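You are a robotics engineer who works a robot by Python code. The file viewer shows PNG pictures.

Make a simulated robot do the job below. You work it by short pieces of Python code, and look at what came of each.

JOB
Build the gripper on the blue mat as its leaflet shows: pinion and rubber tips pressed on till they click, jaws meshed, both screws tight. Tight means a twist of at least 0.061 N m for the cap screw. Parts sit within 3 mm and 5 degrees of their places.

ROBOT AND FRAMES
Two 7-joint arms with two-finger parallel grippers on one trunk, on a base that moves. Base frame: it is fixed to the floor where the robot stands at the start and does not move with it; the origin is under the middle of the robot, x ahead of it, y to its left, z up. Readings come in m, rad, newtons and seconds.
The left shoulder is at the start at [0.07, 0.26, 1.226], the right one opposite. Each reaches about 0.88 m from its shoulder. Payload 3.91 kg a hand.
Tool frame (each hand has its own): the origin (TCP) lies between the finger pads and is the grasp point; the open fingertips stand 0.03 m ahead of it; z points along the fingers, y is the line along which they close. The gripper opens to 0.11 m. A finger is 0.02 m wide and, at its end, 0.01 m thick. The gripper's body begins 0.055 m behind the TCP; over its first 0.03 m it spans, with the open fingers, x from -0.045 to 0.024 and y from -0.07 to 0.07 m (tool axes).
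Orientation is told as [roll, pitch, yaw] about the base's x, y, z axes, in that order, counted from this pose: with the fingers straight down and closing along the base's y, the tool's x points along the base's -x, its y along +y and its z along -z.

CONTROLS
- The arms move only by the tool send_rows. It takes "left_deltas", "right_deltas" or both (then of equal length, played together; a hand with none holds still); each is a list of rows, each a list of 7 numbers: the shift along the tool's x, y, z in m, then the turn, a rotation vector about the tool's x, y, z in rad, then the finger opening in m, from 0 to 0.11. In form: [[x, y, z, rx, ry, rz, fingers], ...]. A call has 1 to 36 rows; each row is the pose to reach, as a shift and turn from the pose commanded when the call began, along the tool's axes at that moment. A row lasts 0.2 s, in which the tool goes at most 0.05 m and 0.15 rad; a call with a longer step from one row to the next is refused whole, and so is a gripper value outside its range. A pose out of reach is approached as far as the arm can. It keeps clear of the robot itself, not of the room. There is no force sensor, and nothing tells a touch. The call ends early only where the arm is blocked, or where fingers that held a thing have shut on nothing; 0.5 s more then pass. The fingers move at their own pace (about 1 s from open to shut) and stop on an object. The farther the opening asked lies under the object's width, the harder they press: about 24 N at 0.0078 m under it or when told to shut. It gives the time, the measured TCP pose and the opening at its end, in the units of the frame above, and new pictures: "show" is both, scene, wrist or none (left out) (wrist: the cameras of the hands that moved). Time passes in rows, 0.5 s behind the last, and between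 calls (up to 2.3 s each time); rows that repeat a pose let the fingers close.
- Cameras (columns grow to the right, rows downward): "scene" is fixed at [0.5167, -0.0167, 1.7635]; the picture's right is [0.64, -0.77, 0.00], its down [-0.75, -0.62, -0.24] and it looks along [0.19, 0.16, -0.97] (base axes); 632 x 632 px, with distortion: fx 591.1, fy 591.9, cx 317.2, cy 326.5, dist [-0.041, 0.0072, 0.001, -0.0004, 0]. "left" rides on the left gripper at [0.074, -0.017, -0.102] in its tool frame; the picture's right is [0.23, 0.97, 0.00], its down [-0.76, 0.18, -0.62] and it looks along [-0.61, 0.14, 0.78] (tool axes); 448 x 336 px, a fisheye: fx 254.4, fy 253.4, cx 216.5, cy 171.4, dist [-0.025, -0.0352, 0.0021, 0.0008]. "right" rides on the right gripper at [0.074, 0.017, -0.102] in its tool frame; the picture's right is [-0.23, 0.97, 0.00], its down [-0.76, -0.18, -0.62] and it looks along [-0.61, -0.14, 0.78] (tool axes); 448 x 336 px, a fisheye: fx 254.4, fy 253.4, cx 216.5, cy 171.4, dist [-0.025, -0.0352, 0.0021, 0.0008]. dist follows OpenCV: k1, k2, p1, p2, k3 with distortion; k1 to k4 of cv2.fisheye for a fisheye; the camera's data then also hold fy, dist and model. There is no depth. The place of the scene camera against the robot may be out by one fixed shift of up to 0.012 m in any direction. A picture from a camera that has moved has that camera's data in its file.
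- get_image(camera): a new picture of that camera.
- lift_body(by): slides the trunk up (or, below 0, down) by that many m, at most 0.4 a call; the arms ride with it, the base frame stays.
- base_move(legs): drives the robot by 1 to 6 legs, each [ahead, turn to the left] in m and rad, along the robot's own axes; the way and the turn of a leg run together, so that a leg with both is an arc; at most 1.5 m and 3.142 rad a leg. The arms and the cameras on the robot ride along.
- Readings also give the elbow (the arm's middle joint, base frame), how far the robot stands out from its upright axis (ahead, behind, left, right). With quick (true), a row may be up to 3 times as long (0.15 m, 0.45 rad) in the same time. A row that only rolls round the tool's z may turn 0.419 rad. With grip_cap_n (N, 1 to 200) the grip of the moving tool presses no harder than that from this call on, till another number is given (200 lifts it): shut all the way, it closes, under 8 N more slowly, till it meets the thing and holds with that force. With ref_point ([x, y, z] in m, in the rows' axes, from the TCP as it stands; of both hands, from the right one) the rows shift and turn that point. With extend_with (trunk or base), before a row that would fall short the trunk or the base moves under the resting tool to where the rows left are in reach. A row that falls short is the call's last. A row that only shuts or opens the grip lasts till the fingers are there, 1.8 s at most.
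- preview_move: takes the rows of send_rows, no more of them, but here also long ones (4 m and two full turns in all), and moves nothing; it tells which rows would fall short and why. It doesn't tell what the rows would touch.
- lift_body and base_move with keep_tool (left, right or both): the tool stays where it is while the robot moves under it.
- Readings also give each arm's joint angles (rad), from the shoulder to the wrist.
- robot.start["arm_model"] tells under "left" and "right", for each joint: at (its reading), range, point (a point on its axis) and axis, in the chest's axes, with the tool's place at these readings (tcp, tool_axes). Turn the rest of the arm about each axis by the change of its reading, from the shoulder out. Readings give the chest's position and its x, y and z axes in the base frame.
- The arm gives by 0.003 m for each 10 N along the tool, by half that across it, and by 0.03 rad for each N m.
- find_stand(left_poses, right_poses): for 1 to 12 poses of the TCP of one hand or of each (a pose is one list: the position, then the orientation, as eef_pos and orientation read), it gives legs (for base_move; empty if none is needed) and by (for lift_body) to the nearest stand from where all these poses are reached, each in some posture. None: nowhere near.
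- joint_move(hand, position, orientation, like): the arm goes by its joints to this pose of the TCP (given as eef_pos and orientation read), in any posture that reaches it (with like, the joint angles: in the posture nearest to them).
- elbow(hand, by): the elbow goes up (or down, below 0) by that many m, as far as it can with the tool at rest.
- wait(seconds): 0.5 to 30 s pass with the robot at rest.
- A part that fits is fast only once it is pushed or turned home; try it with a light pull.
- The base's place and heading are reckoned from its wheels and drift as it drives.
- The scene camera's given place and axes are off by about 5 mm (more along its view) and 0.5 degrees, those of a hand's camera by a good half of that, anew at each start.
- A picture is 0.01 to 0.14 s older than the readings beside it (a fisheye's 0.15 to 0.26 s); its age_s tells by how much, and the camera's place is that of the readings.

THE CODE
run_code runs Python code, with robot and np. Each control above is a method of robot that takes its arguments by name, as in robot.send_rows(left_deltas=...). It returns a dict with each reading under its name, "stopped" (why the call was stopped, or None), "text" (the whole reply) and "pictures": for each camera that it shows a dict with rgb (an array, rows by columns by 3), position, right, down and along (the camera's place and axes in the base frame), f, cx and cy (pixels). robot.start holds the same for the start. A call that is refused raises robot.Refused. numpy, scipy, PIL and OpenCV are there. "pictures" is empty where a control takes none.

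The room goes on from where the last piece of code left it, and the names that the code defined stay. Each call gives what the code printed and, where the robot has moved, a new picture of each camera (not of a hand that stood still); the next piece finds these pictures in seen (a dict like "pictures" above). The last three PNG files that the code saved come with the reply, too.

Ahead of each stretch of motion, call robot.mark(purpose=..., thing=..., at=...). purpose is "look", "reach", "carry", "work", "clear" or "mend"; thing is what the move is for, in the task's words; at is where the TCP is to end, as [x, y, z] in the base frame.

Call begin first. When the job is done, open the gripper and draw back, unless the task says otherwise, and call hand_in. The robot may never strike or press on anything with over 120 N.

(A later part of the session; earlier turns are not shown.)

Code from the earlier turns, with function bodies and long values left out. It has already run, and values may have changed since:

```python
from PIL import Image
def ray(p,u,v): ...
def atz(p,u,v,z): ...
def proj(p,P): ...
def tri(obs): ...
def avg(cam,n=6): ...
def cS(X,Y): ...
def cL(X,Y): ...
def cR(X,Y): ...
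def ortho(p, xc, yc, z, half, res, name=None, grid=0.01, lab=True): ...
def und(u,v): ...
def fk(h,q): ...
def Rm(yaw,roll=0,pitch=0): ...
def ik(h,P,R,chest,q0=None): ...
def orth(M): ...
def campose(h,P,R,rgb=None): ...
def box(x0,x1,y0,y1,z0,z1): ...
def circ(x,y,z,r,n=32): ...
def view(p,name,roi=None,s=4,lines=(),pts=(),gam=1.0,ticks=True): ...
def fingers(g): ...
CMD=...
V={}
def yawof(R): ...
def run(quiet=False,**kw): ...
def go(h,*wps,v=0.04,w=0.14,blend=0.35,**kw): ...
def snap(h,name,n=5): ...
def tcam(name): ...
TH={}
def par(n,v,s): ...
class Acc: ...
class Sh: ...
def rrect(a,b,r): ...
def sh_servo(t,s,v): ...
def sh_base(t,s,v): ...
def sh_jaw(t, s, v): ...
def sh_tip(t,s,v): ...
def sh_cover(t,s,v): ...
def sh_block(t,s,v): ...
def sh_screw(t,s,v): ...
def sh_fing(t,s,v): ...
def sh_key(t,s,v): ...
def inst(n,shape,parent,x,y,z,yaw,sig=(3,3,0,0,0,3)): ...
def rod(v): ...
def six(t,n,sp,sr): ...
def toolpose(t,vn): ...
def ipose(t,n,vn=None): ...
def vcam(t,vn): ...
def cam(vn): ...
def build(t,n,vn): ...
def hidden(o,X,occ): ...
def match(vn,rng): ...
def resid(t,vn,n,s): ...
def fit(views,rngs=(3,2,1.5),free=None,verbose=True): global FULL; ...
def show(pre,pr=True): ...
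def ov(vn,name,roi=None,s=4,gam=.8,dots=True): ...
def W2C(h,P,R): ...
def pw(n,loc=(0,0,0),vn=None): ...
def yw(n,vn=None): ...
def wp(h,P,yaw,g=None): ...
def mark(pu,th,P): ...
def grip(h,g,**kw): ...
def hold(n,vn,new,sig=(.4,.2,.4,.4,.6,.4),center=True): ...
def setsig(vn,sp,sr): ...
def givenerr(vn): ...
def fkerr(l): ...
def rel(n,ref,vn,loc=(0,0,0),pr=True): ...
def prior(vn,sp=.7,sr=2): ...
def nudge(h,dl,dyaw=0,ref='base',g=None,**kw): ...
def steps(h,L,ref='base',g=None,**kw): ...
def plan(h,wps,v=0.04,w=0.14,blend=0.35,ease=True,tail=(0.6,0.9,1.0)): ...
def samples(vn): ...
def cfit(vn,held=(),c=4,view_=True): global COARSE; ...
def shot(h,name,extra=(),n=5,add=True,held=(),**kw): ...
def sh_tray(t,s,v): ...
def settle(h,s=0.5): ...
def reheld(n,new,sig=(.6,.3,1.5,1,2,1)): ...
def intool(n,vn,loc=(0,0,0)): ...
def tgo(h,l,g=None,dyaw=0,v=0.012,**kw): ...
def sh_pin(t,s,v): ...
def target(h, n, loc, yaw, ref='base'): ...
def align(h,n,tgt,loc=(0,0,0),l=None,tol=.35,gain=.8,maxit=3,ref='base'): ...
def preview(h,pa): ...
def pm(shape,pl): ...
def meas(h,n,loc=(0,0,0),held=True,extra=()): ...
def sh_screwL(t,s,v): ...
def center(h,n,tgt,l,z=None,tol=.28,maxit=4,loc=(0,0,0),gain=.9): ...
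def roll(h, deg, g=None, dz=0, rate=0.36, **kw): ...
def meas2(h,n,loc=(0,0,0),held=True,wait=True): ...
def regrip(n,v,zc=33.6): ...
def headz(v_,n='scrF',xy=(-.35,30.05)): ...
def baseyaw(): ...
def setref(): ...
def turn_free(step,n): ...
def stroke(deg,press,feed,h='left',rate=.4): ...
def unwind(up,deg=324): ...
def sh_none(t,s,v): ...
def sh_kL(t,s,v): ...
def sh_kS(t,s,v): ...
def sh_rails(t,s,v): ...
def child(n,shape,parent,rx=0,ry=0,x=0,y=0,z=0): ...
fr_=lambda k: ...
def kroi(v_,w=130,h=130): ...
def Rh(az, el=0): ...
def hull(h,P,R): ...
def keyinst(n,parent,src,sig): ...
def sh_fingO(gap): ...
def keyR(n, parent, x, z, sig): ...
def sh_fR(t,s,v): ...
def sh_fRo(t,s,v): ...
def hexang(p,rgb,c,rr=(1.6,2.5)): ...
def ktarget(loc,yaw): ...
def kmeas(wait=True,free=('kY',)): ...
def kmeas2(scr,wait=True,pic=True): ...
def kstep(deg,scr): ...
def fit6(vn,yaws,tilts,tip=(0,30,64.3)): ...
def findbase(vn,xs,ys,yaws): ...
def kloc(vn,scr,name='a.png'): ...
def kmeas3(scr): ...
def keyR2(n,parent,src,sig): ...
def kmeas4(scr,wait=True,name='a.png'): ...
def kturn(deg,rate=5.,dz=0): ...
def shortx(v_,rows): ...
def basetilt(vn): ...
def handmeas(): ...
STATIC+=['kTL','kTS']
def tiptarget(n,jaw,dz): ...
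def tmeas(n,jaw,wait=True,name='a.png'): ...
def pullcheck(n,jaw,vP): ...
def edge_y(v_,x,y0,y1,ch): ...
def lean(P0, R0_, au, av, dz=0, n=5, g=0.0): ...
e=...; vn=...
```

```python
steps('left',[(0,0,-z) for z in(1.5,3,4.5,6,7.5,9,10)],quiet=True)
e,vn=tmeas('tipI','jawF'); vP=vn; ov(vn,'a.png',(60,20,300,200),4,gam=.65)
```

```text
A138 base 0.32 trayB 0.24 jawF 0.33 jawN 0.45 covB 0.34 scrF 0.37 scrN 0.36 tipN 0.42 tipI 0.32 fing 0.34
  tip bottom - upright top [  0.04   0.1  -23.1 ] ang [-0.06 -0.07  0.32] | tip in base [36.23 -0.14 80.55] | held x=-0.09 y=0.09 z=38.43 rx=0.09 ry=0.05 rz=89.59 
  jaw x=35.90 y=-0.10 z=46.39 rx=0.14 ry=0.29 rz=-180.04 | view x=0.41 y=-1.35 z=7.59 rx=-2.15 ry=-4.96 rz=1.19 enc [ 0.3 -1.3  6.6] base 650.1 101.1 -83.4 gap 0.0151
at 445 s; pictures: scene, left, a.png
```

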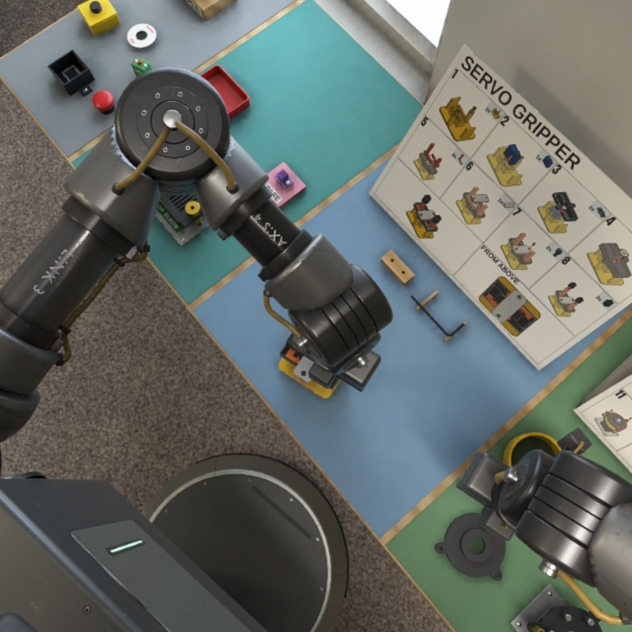

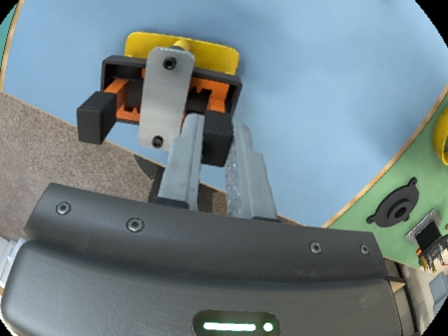

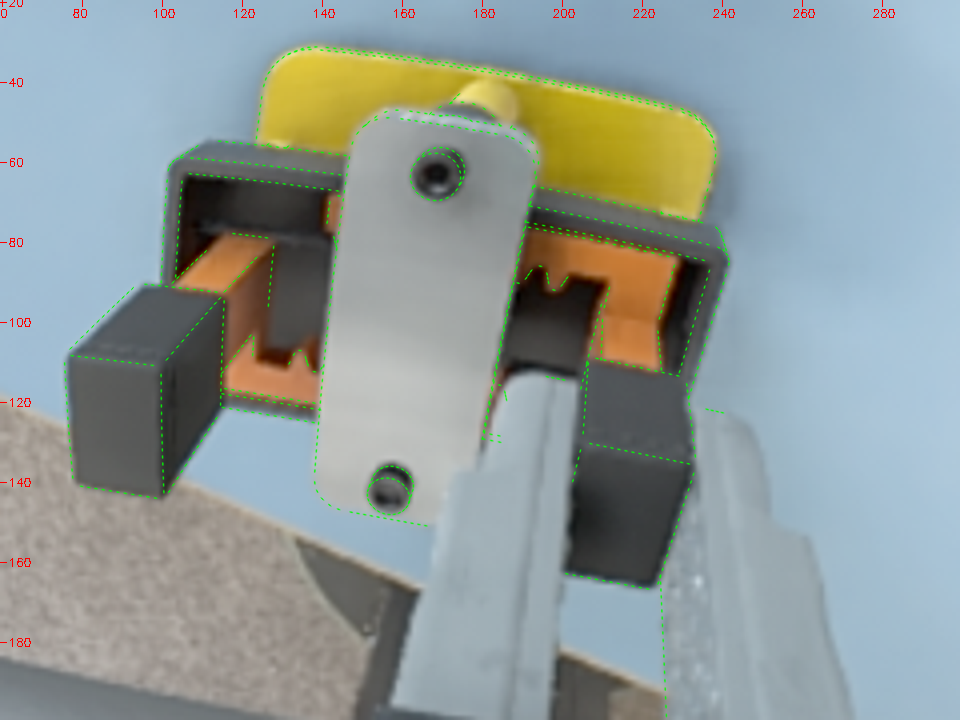

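```python
par('tipN:z',33.8,1.5); par('jawN:x',TH['jawN:x'],1)
fit([vP],(2,1.5,1.2,1.2),free=lambda k:k.split(':')[0] in('tipN','jawN','v'+vP,'base'),verbose=False); print(show('tipN',False),show('jawN',False)); rel('tipI','jawF',vP); rel('tipN','base',vP); rel('tipI','base',vP)
P0,R0_,_=CMD['left']; P1=P0+[0,0,.0082]; SEAT=[P1,R0_]
pa=[(P0+[0,0,z*1e-3],R0_,0.) for z in(3,6,8.2)]; up=lean(P1,R0_,-3.0,2.0,dz=5.0,n=5)
up=[(P+ipose(Acc(),'base')[1]@np.array([-.0035,0,0])*(i+1)/5,R,g) for i,(P,R,g) in enumerate(up)]
run(left=pa+up,quiet=True); settle('left')
vn=pullcheck('tipI','jawF',vP)
Image.fromarray(np.hstack([view(cam(v_),None,(190,66,250,122),10,gam=.5) for v_ in(vP,vn)])).save('b.png')
```

```text
x=0.19 y=-0.17 z=33.81 rx=0.01 ry=-0.90 rz=0.05 x=-35.35 y=-0.06 z=46.36 rx=0.05 ry=-0.26 rz=0.13
tipI (0, 0, 0) in jawF [-0.26  0.02 33.85] yaw,ry,rx [-179.91   -0.27    0.22]
tipN (0, 0, 0) in base [-35.32  -0.26  80.17] yaw,ry,rx [ 0.18 -1.16  0.06]
tipI (0, 0, 0) in base [36.33 -0.2  80.24] yaw,ry,rx [0.04 0.01 0.36]
settled 447.0 [ 0.4 -0.8  0.3] [ 2.  3. -1.]
tool rose 5.84 | base x=649.35 y=100.36 z=2.52 rx=-2.05 ry=-0.14 rz=-84.33 | jaw x=35.40 y=-0.07 z=47.47 rx=0.28 ry=-0.24 rz=-179.98
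tipI (0, 0, 0) in jawF [ 0.44 -0.77 34.97] yaw,ry,rx [-179.25   -0.48   -2.29]
seated was 33.66192157629812
at 447 s; pictures: scene, left, a.png, b.png
```

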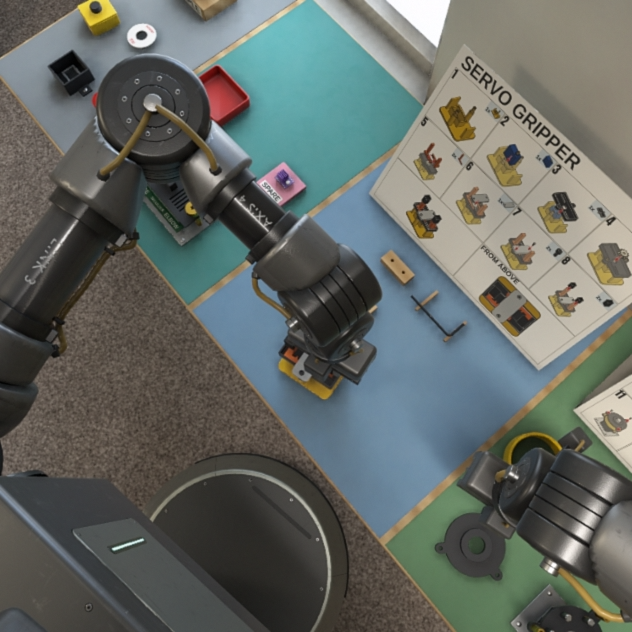

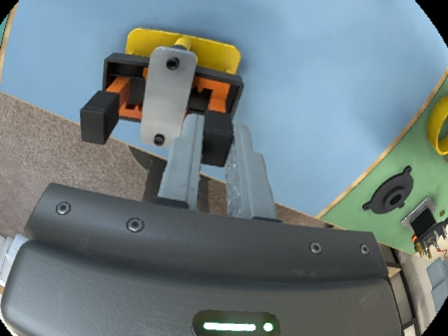

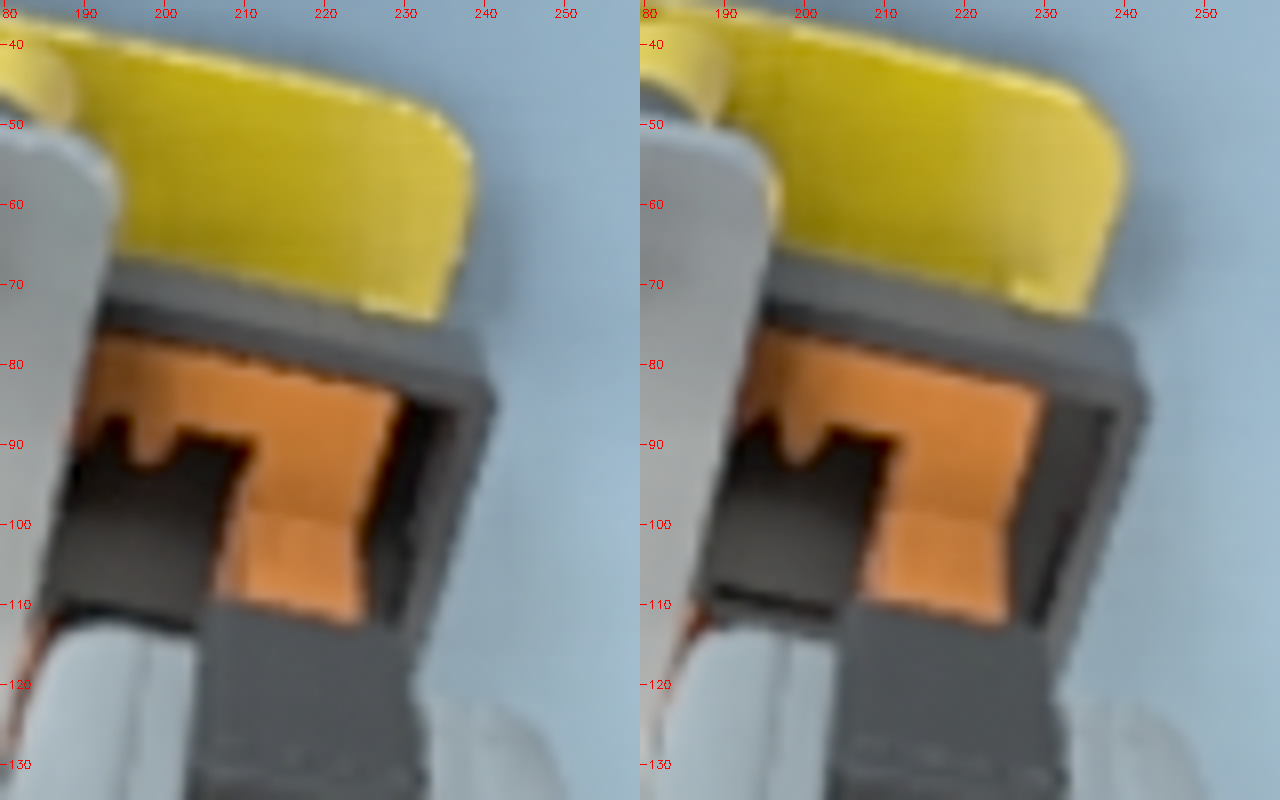

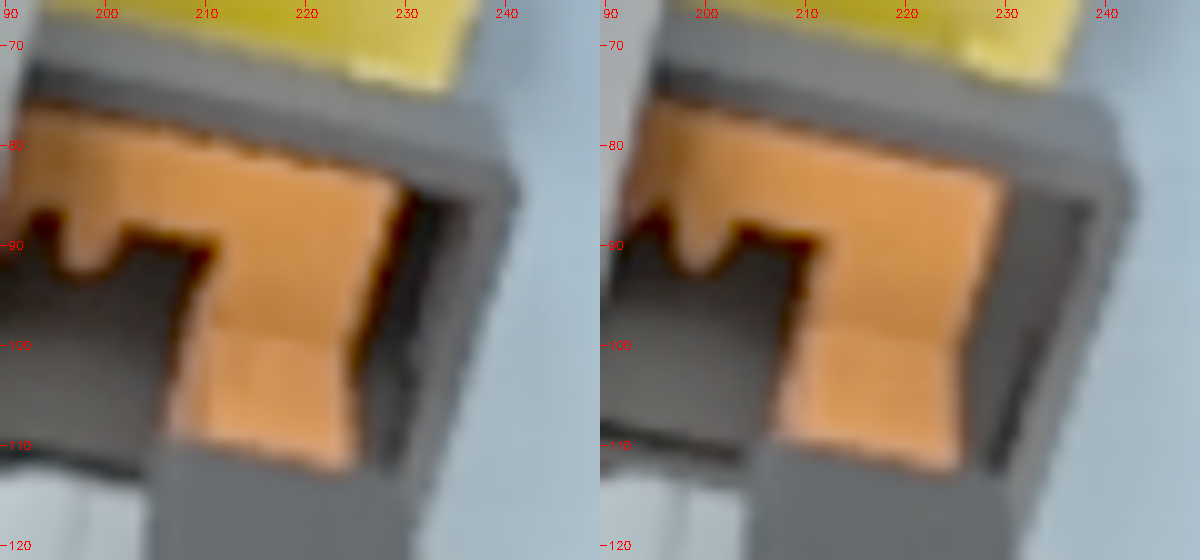

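```python
P1,R0_=SEAT
run(left=up[::-1][1:]+[(P1,R0_,0.),(P1-[0,0,.0012],R0_,0.)],quiet=True)
e,vn=tmeas('tipI','jawF',name='b.png')
assert e[2]<-22.6
mark('clear','second rubber tip',[620,200,1020])
run(left=[(P1-[0,0,.0003],R0_,0.),(P1-[0,0,.0003],R0_,.035)],quiet=True); settle('left')
inst('tipF',sh_tip,'jawF',0,0,33.8,0,(.6,.6,1,.7,.7,1)); shot('left','L58',['tipF'],held=['tipF','tipN','base','jawF','jawN'],add=False); STATIC.append('tipF')
for n_ in('base','jawF','jawN','tipF','tipN'): print(n_,show(n_,False))
ov('L58','a.png',(60,20,300,200),4,gam=.65)
```

```text
A140 base 0.33 trayB 0.31 jawF 0.18 jawN 0.38 covB 0.27 scrF 0.46 scrN 0.59 tipN 0.46 tipI 0.34 fing 0.31
  tip bottom - upright top [  0.08  -0.32 -23.43] ang [ 0.46  0.29 -0.03] | tip in base [35.33 -0.29 80.19] | held x=-0.08 y=0.11 z=38.43 rx=0.10 ry=0.04 rz=89.60 
  jaw x=35.19 y=0.06 z=46.35 rx=0.03 ry=0.06 rz=-180.05 | view x=-0.47 y=-1.82 z=0.23 rx=3.20 ry=1.50 rz=2.21 enc [-0.6 -2.   1.1] base 649.5 100.0 -83.9 gap 0.0151
settled 450.3 [-0.3 -2.1 -0.3] [1. 1. 1.]
L58 base 0.33 trayB 0.24 jawF 0.17 jawN 0.15 covB 0.28 scrF 0.41 tipN 0.32 tipF 0.35 fing 0.22 x=-0.21 y=-1.81 z=-1.10 rx=0.70 ry=2.71 rz=1.21
base x=649.82 y=99.11 z=0.00 rx=0.00 ry=0.00 rz=-83.89
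jawF x=35.09 y=0.10 z=46.38 rx=0.07 ry=0.10 rz=-180.10
jawN x=-35.81 y=-0.05 z=46.36 rx=0.08 ry=-0.38 rz=-0.03
tipF x=0.59 y=-0.15 z=34.60 rx=-0.16 ry=-0.66 rz=0.64
tipN x=0.28 y=-0.20 z=33.75 rx=0.05 ry=-1.18 rz=0.14
at 450 s; pictures: scene, left, b.png, a.png
```

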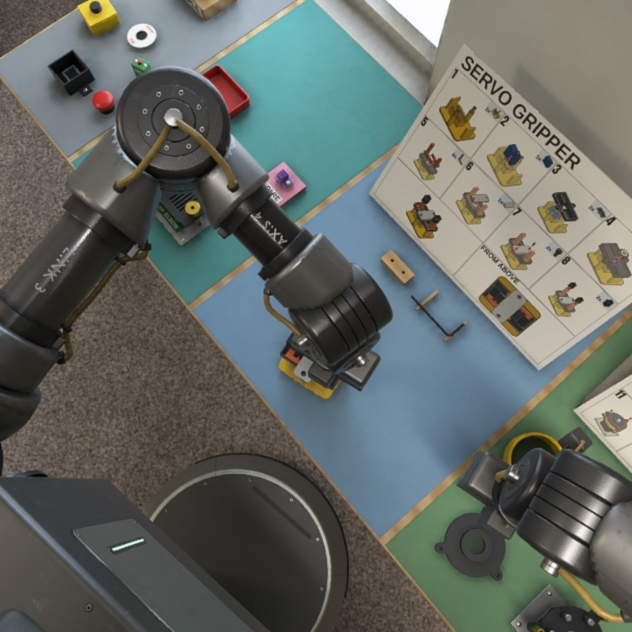

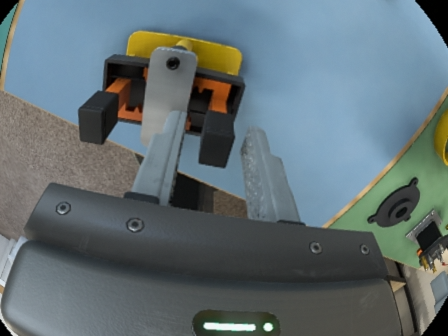

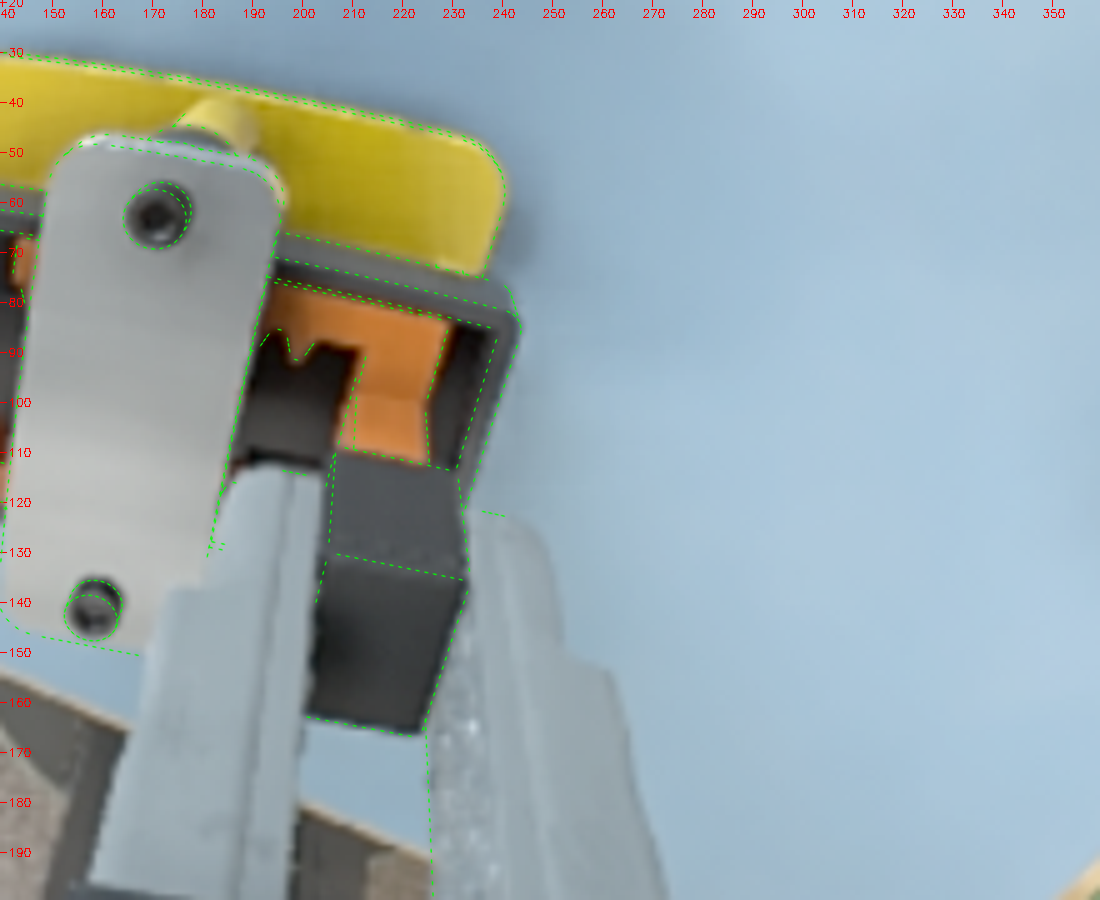

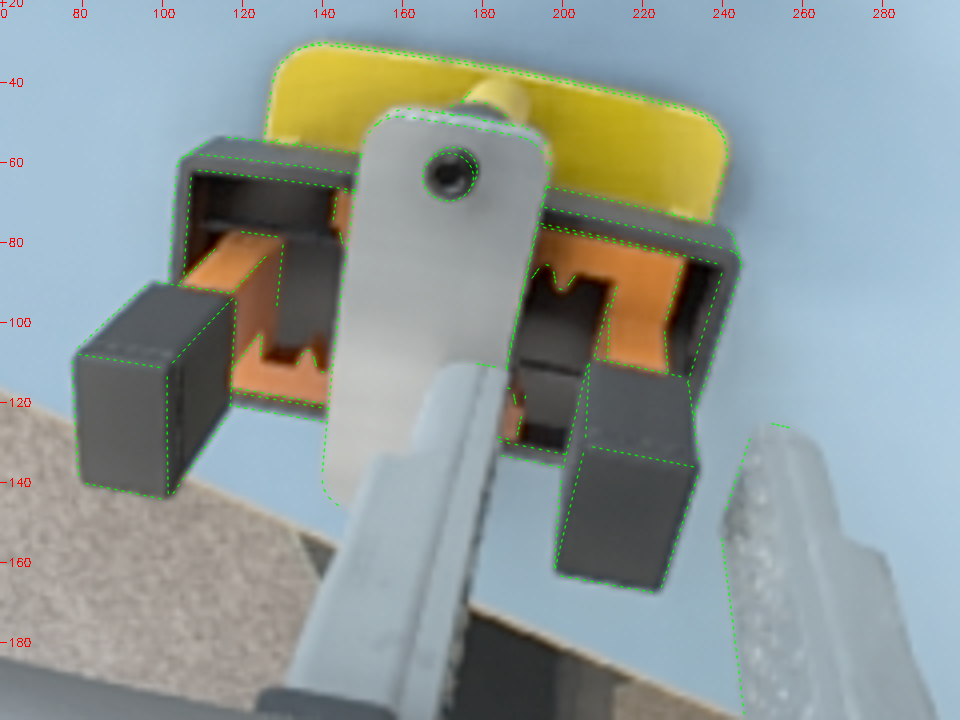

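```python
P0,R0_,_=CMD['left']; mark('clear','gripper assembly',[650,220,1020])
go('left',(P0+[0,0,.06],R0_,.035),(np.array([.65,.22,1.02]),R0_,.06),v=.03,blend=.3); settle('left'); settle('right')
for k in('x','y','rz'): par('base:'+k,TH['base:'+k],2)
shot('left','L59',held=['base'],add=False,n=8); shot('right','R59',add=False,n=8); print(show('base',False),show('kT',False))
ov('L59','a.png',(220,0,400,170),6,gam=.65,dots=False)
pS=avg('scene',8); Image.fromarray(np.hstack([V['S0']['rgb'],pS['rgb']])).save('b.png'); view(pS,'c.png',(260,240,560,420),4.5)
```

```text
left t 452.7 cmd [0.65 0.22 1.02] yaw -173.2 err mm [-0.8 -2.7 -0.4] mrad [-1.  1.  2.] gap 0.0604 q [2.023, 0.572, -1.972, 2.232, -1.227, 0.209, 0.176]
settled 453.2 [-0.8 -2.9 -0.4] [1. 3. 2.]
settled 453.7 [-1.6 -2.3 -0.3] [-1. -4. -4.]
L59 base 0.29 trayB 0.17 pinB 0.45 jawF 0.31 jawN 0.30 covB 0.23 scrF 0.20 rails 0.19 scrN 0.27 kTL 0.12 kTS 0.17 tipN 0.41 tipF 0.27 fing 0.31 x=-0.40 y=-2.92 z=-0.78 rx=0.52 ry=3.36 rz=3.08
R59 base 0.19 trayB 0.15 pinB 0.59 jawF 0.25 jawN 0.16 covB 0.08 scrN 0.11 tipF 0.27 fing 0.22 x=-1.07 y=-1.35 z=0.64 rx=2.18 ry=-4.21 rz=-4.44
x=650.69 y=99.75 z=0.00 rx=0.00 ry=0.00 rz=-83.76 x=828.89 y=-41.22 z=10.00 rx=0.00 ry=0.00 rz=-10.01
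at 454 s; pictures: scene, left, a.png, b.png, c.png
```

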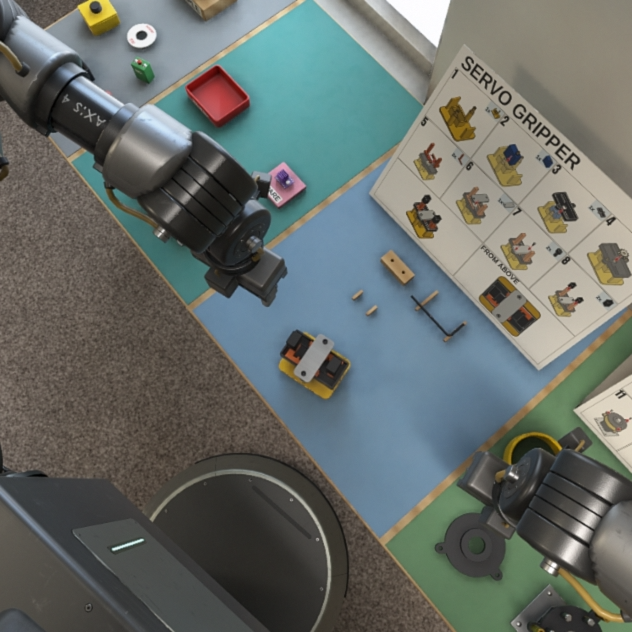

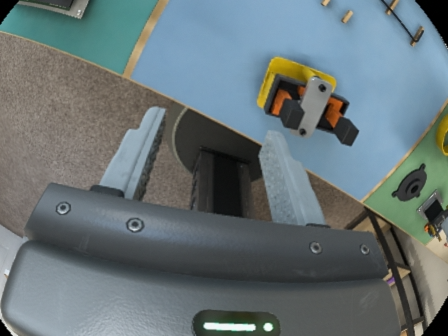

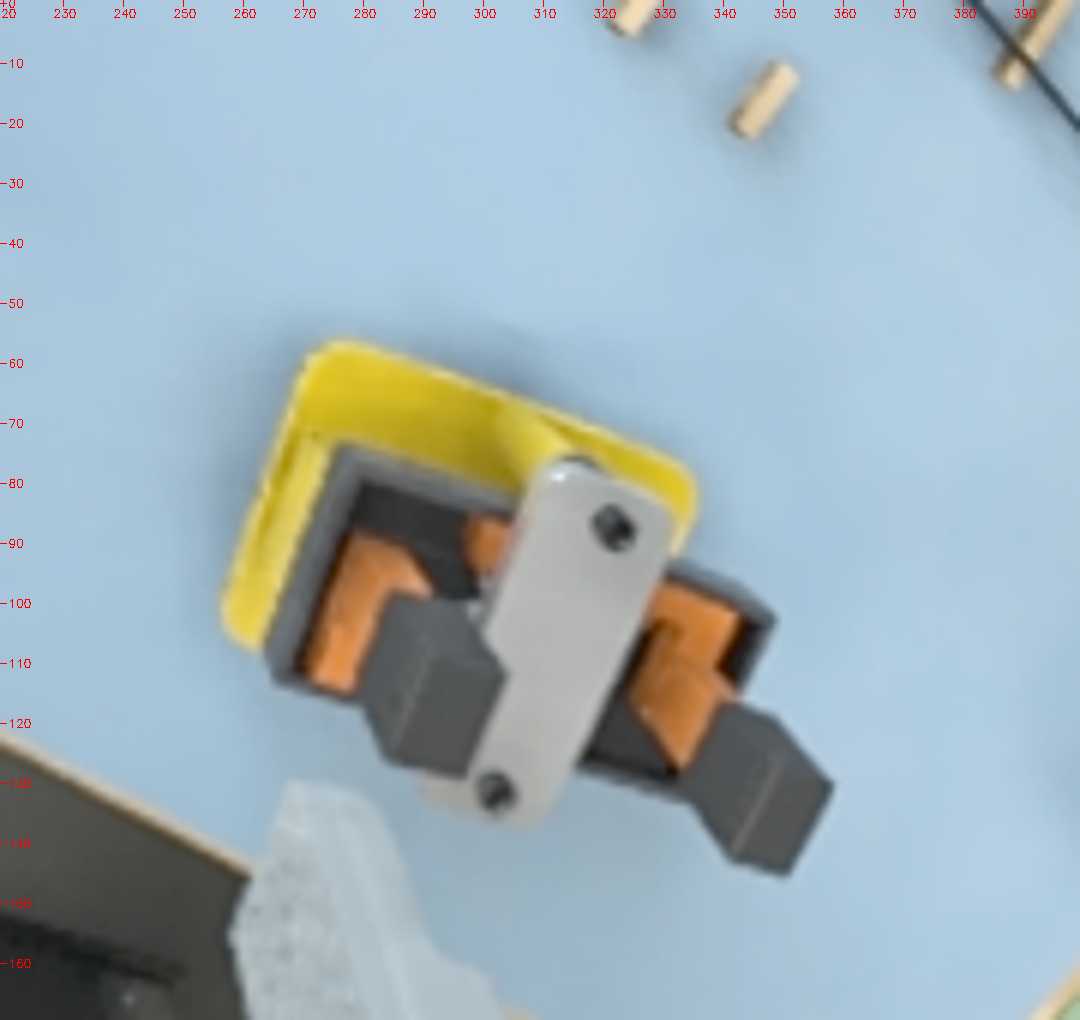

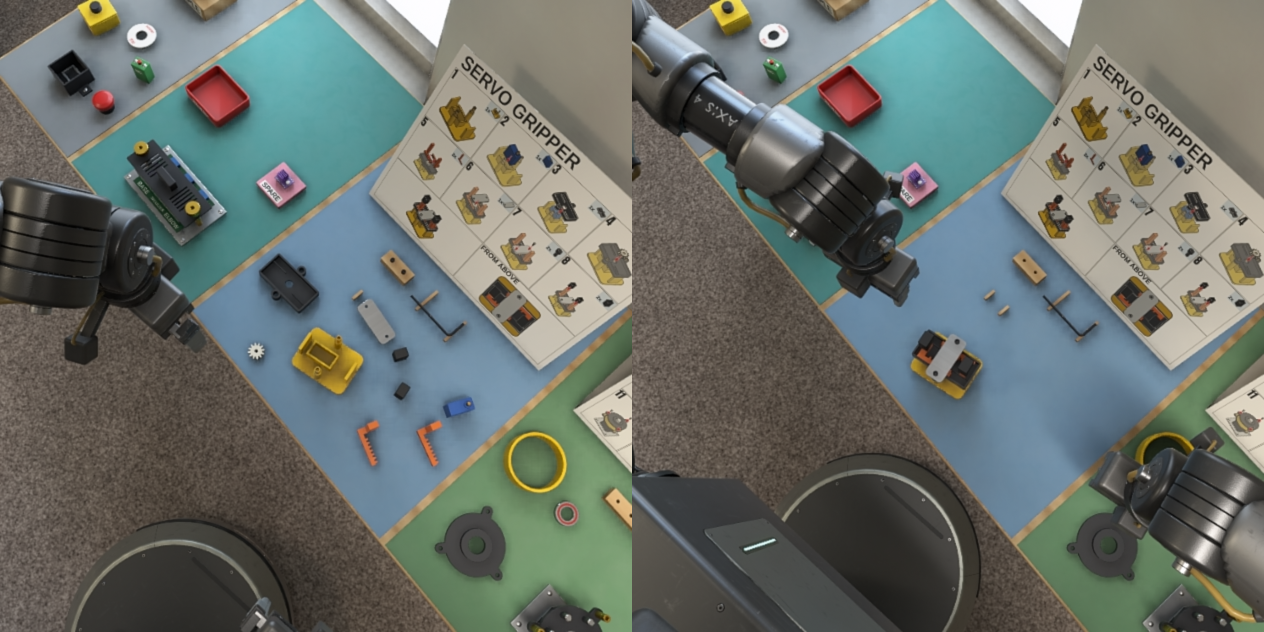

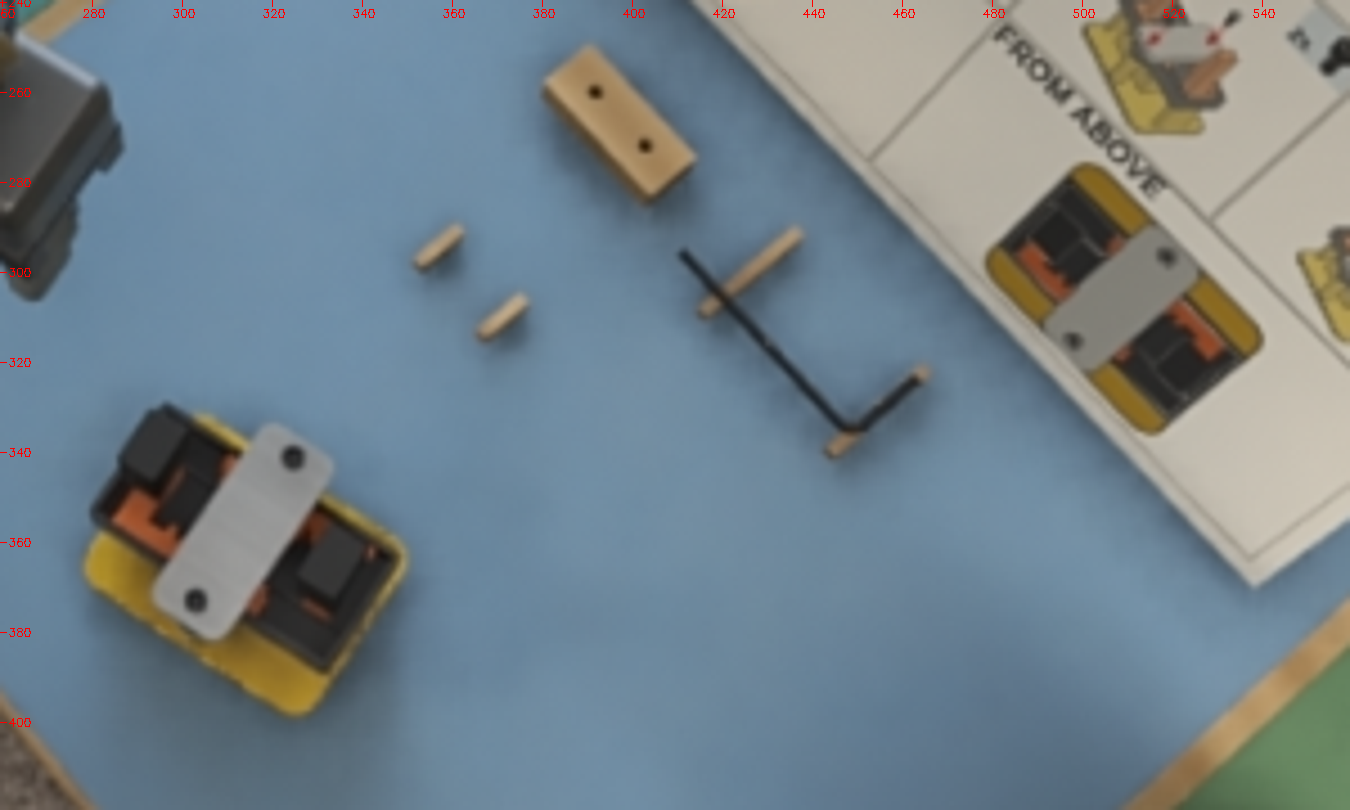

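Request:
hand_in()

```text
Handed in.
```

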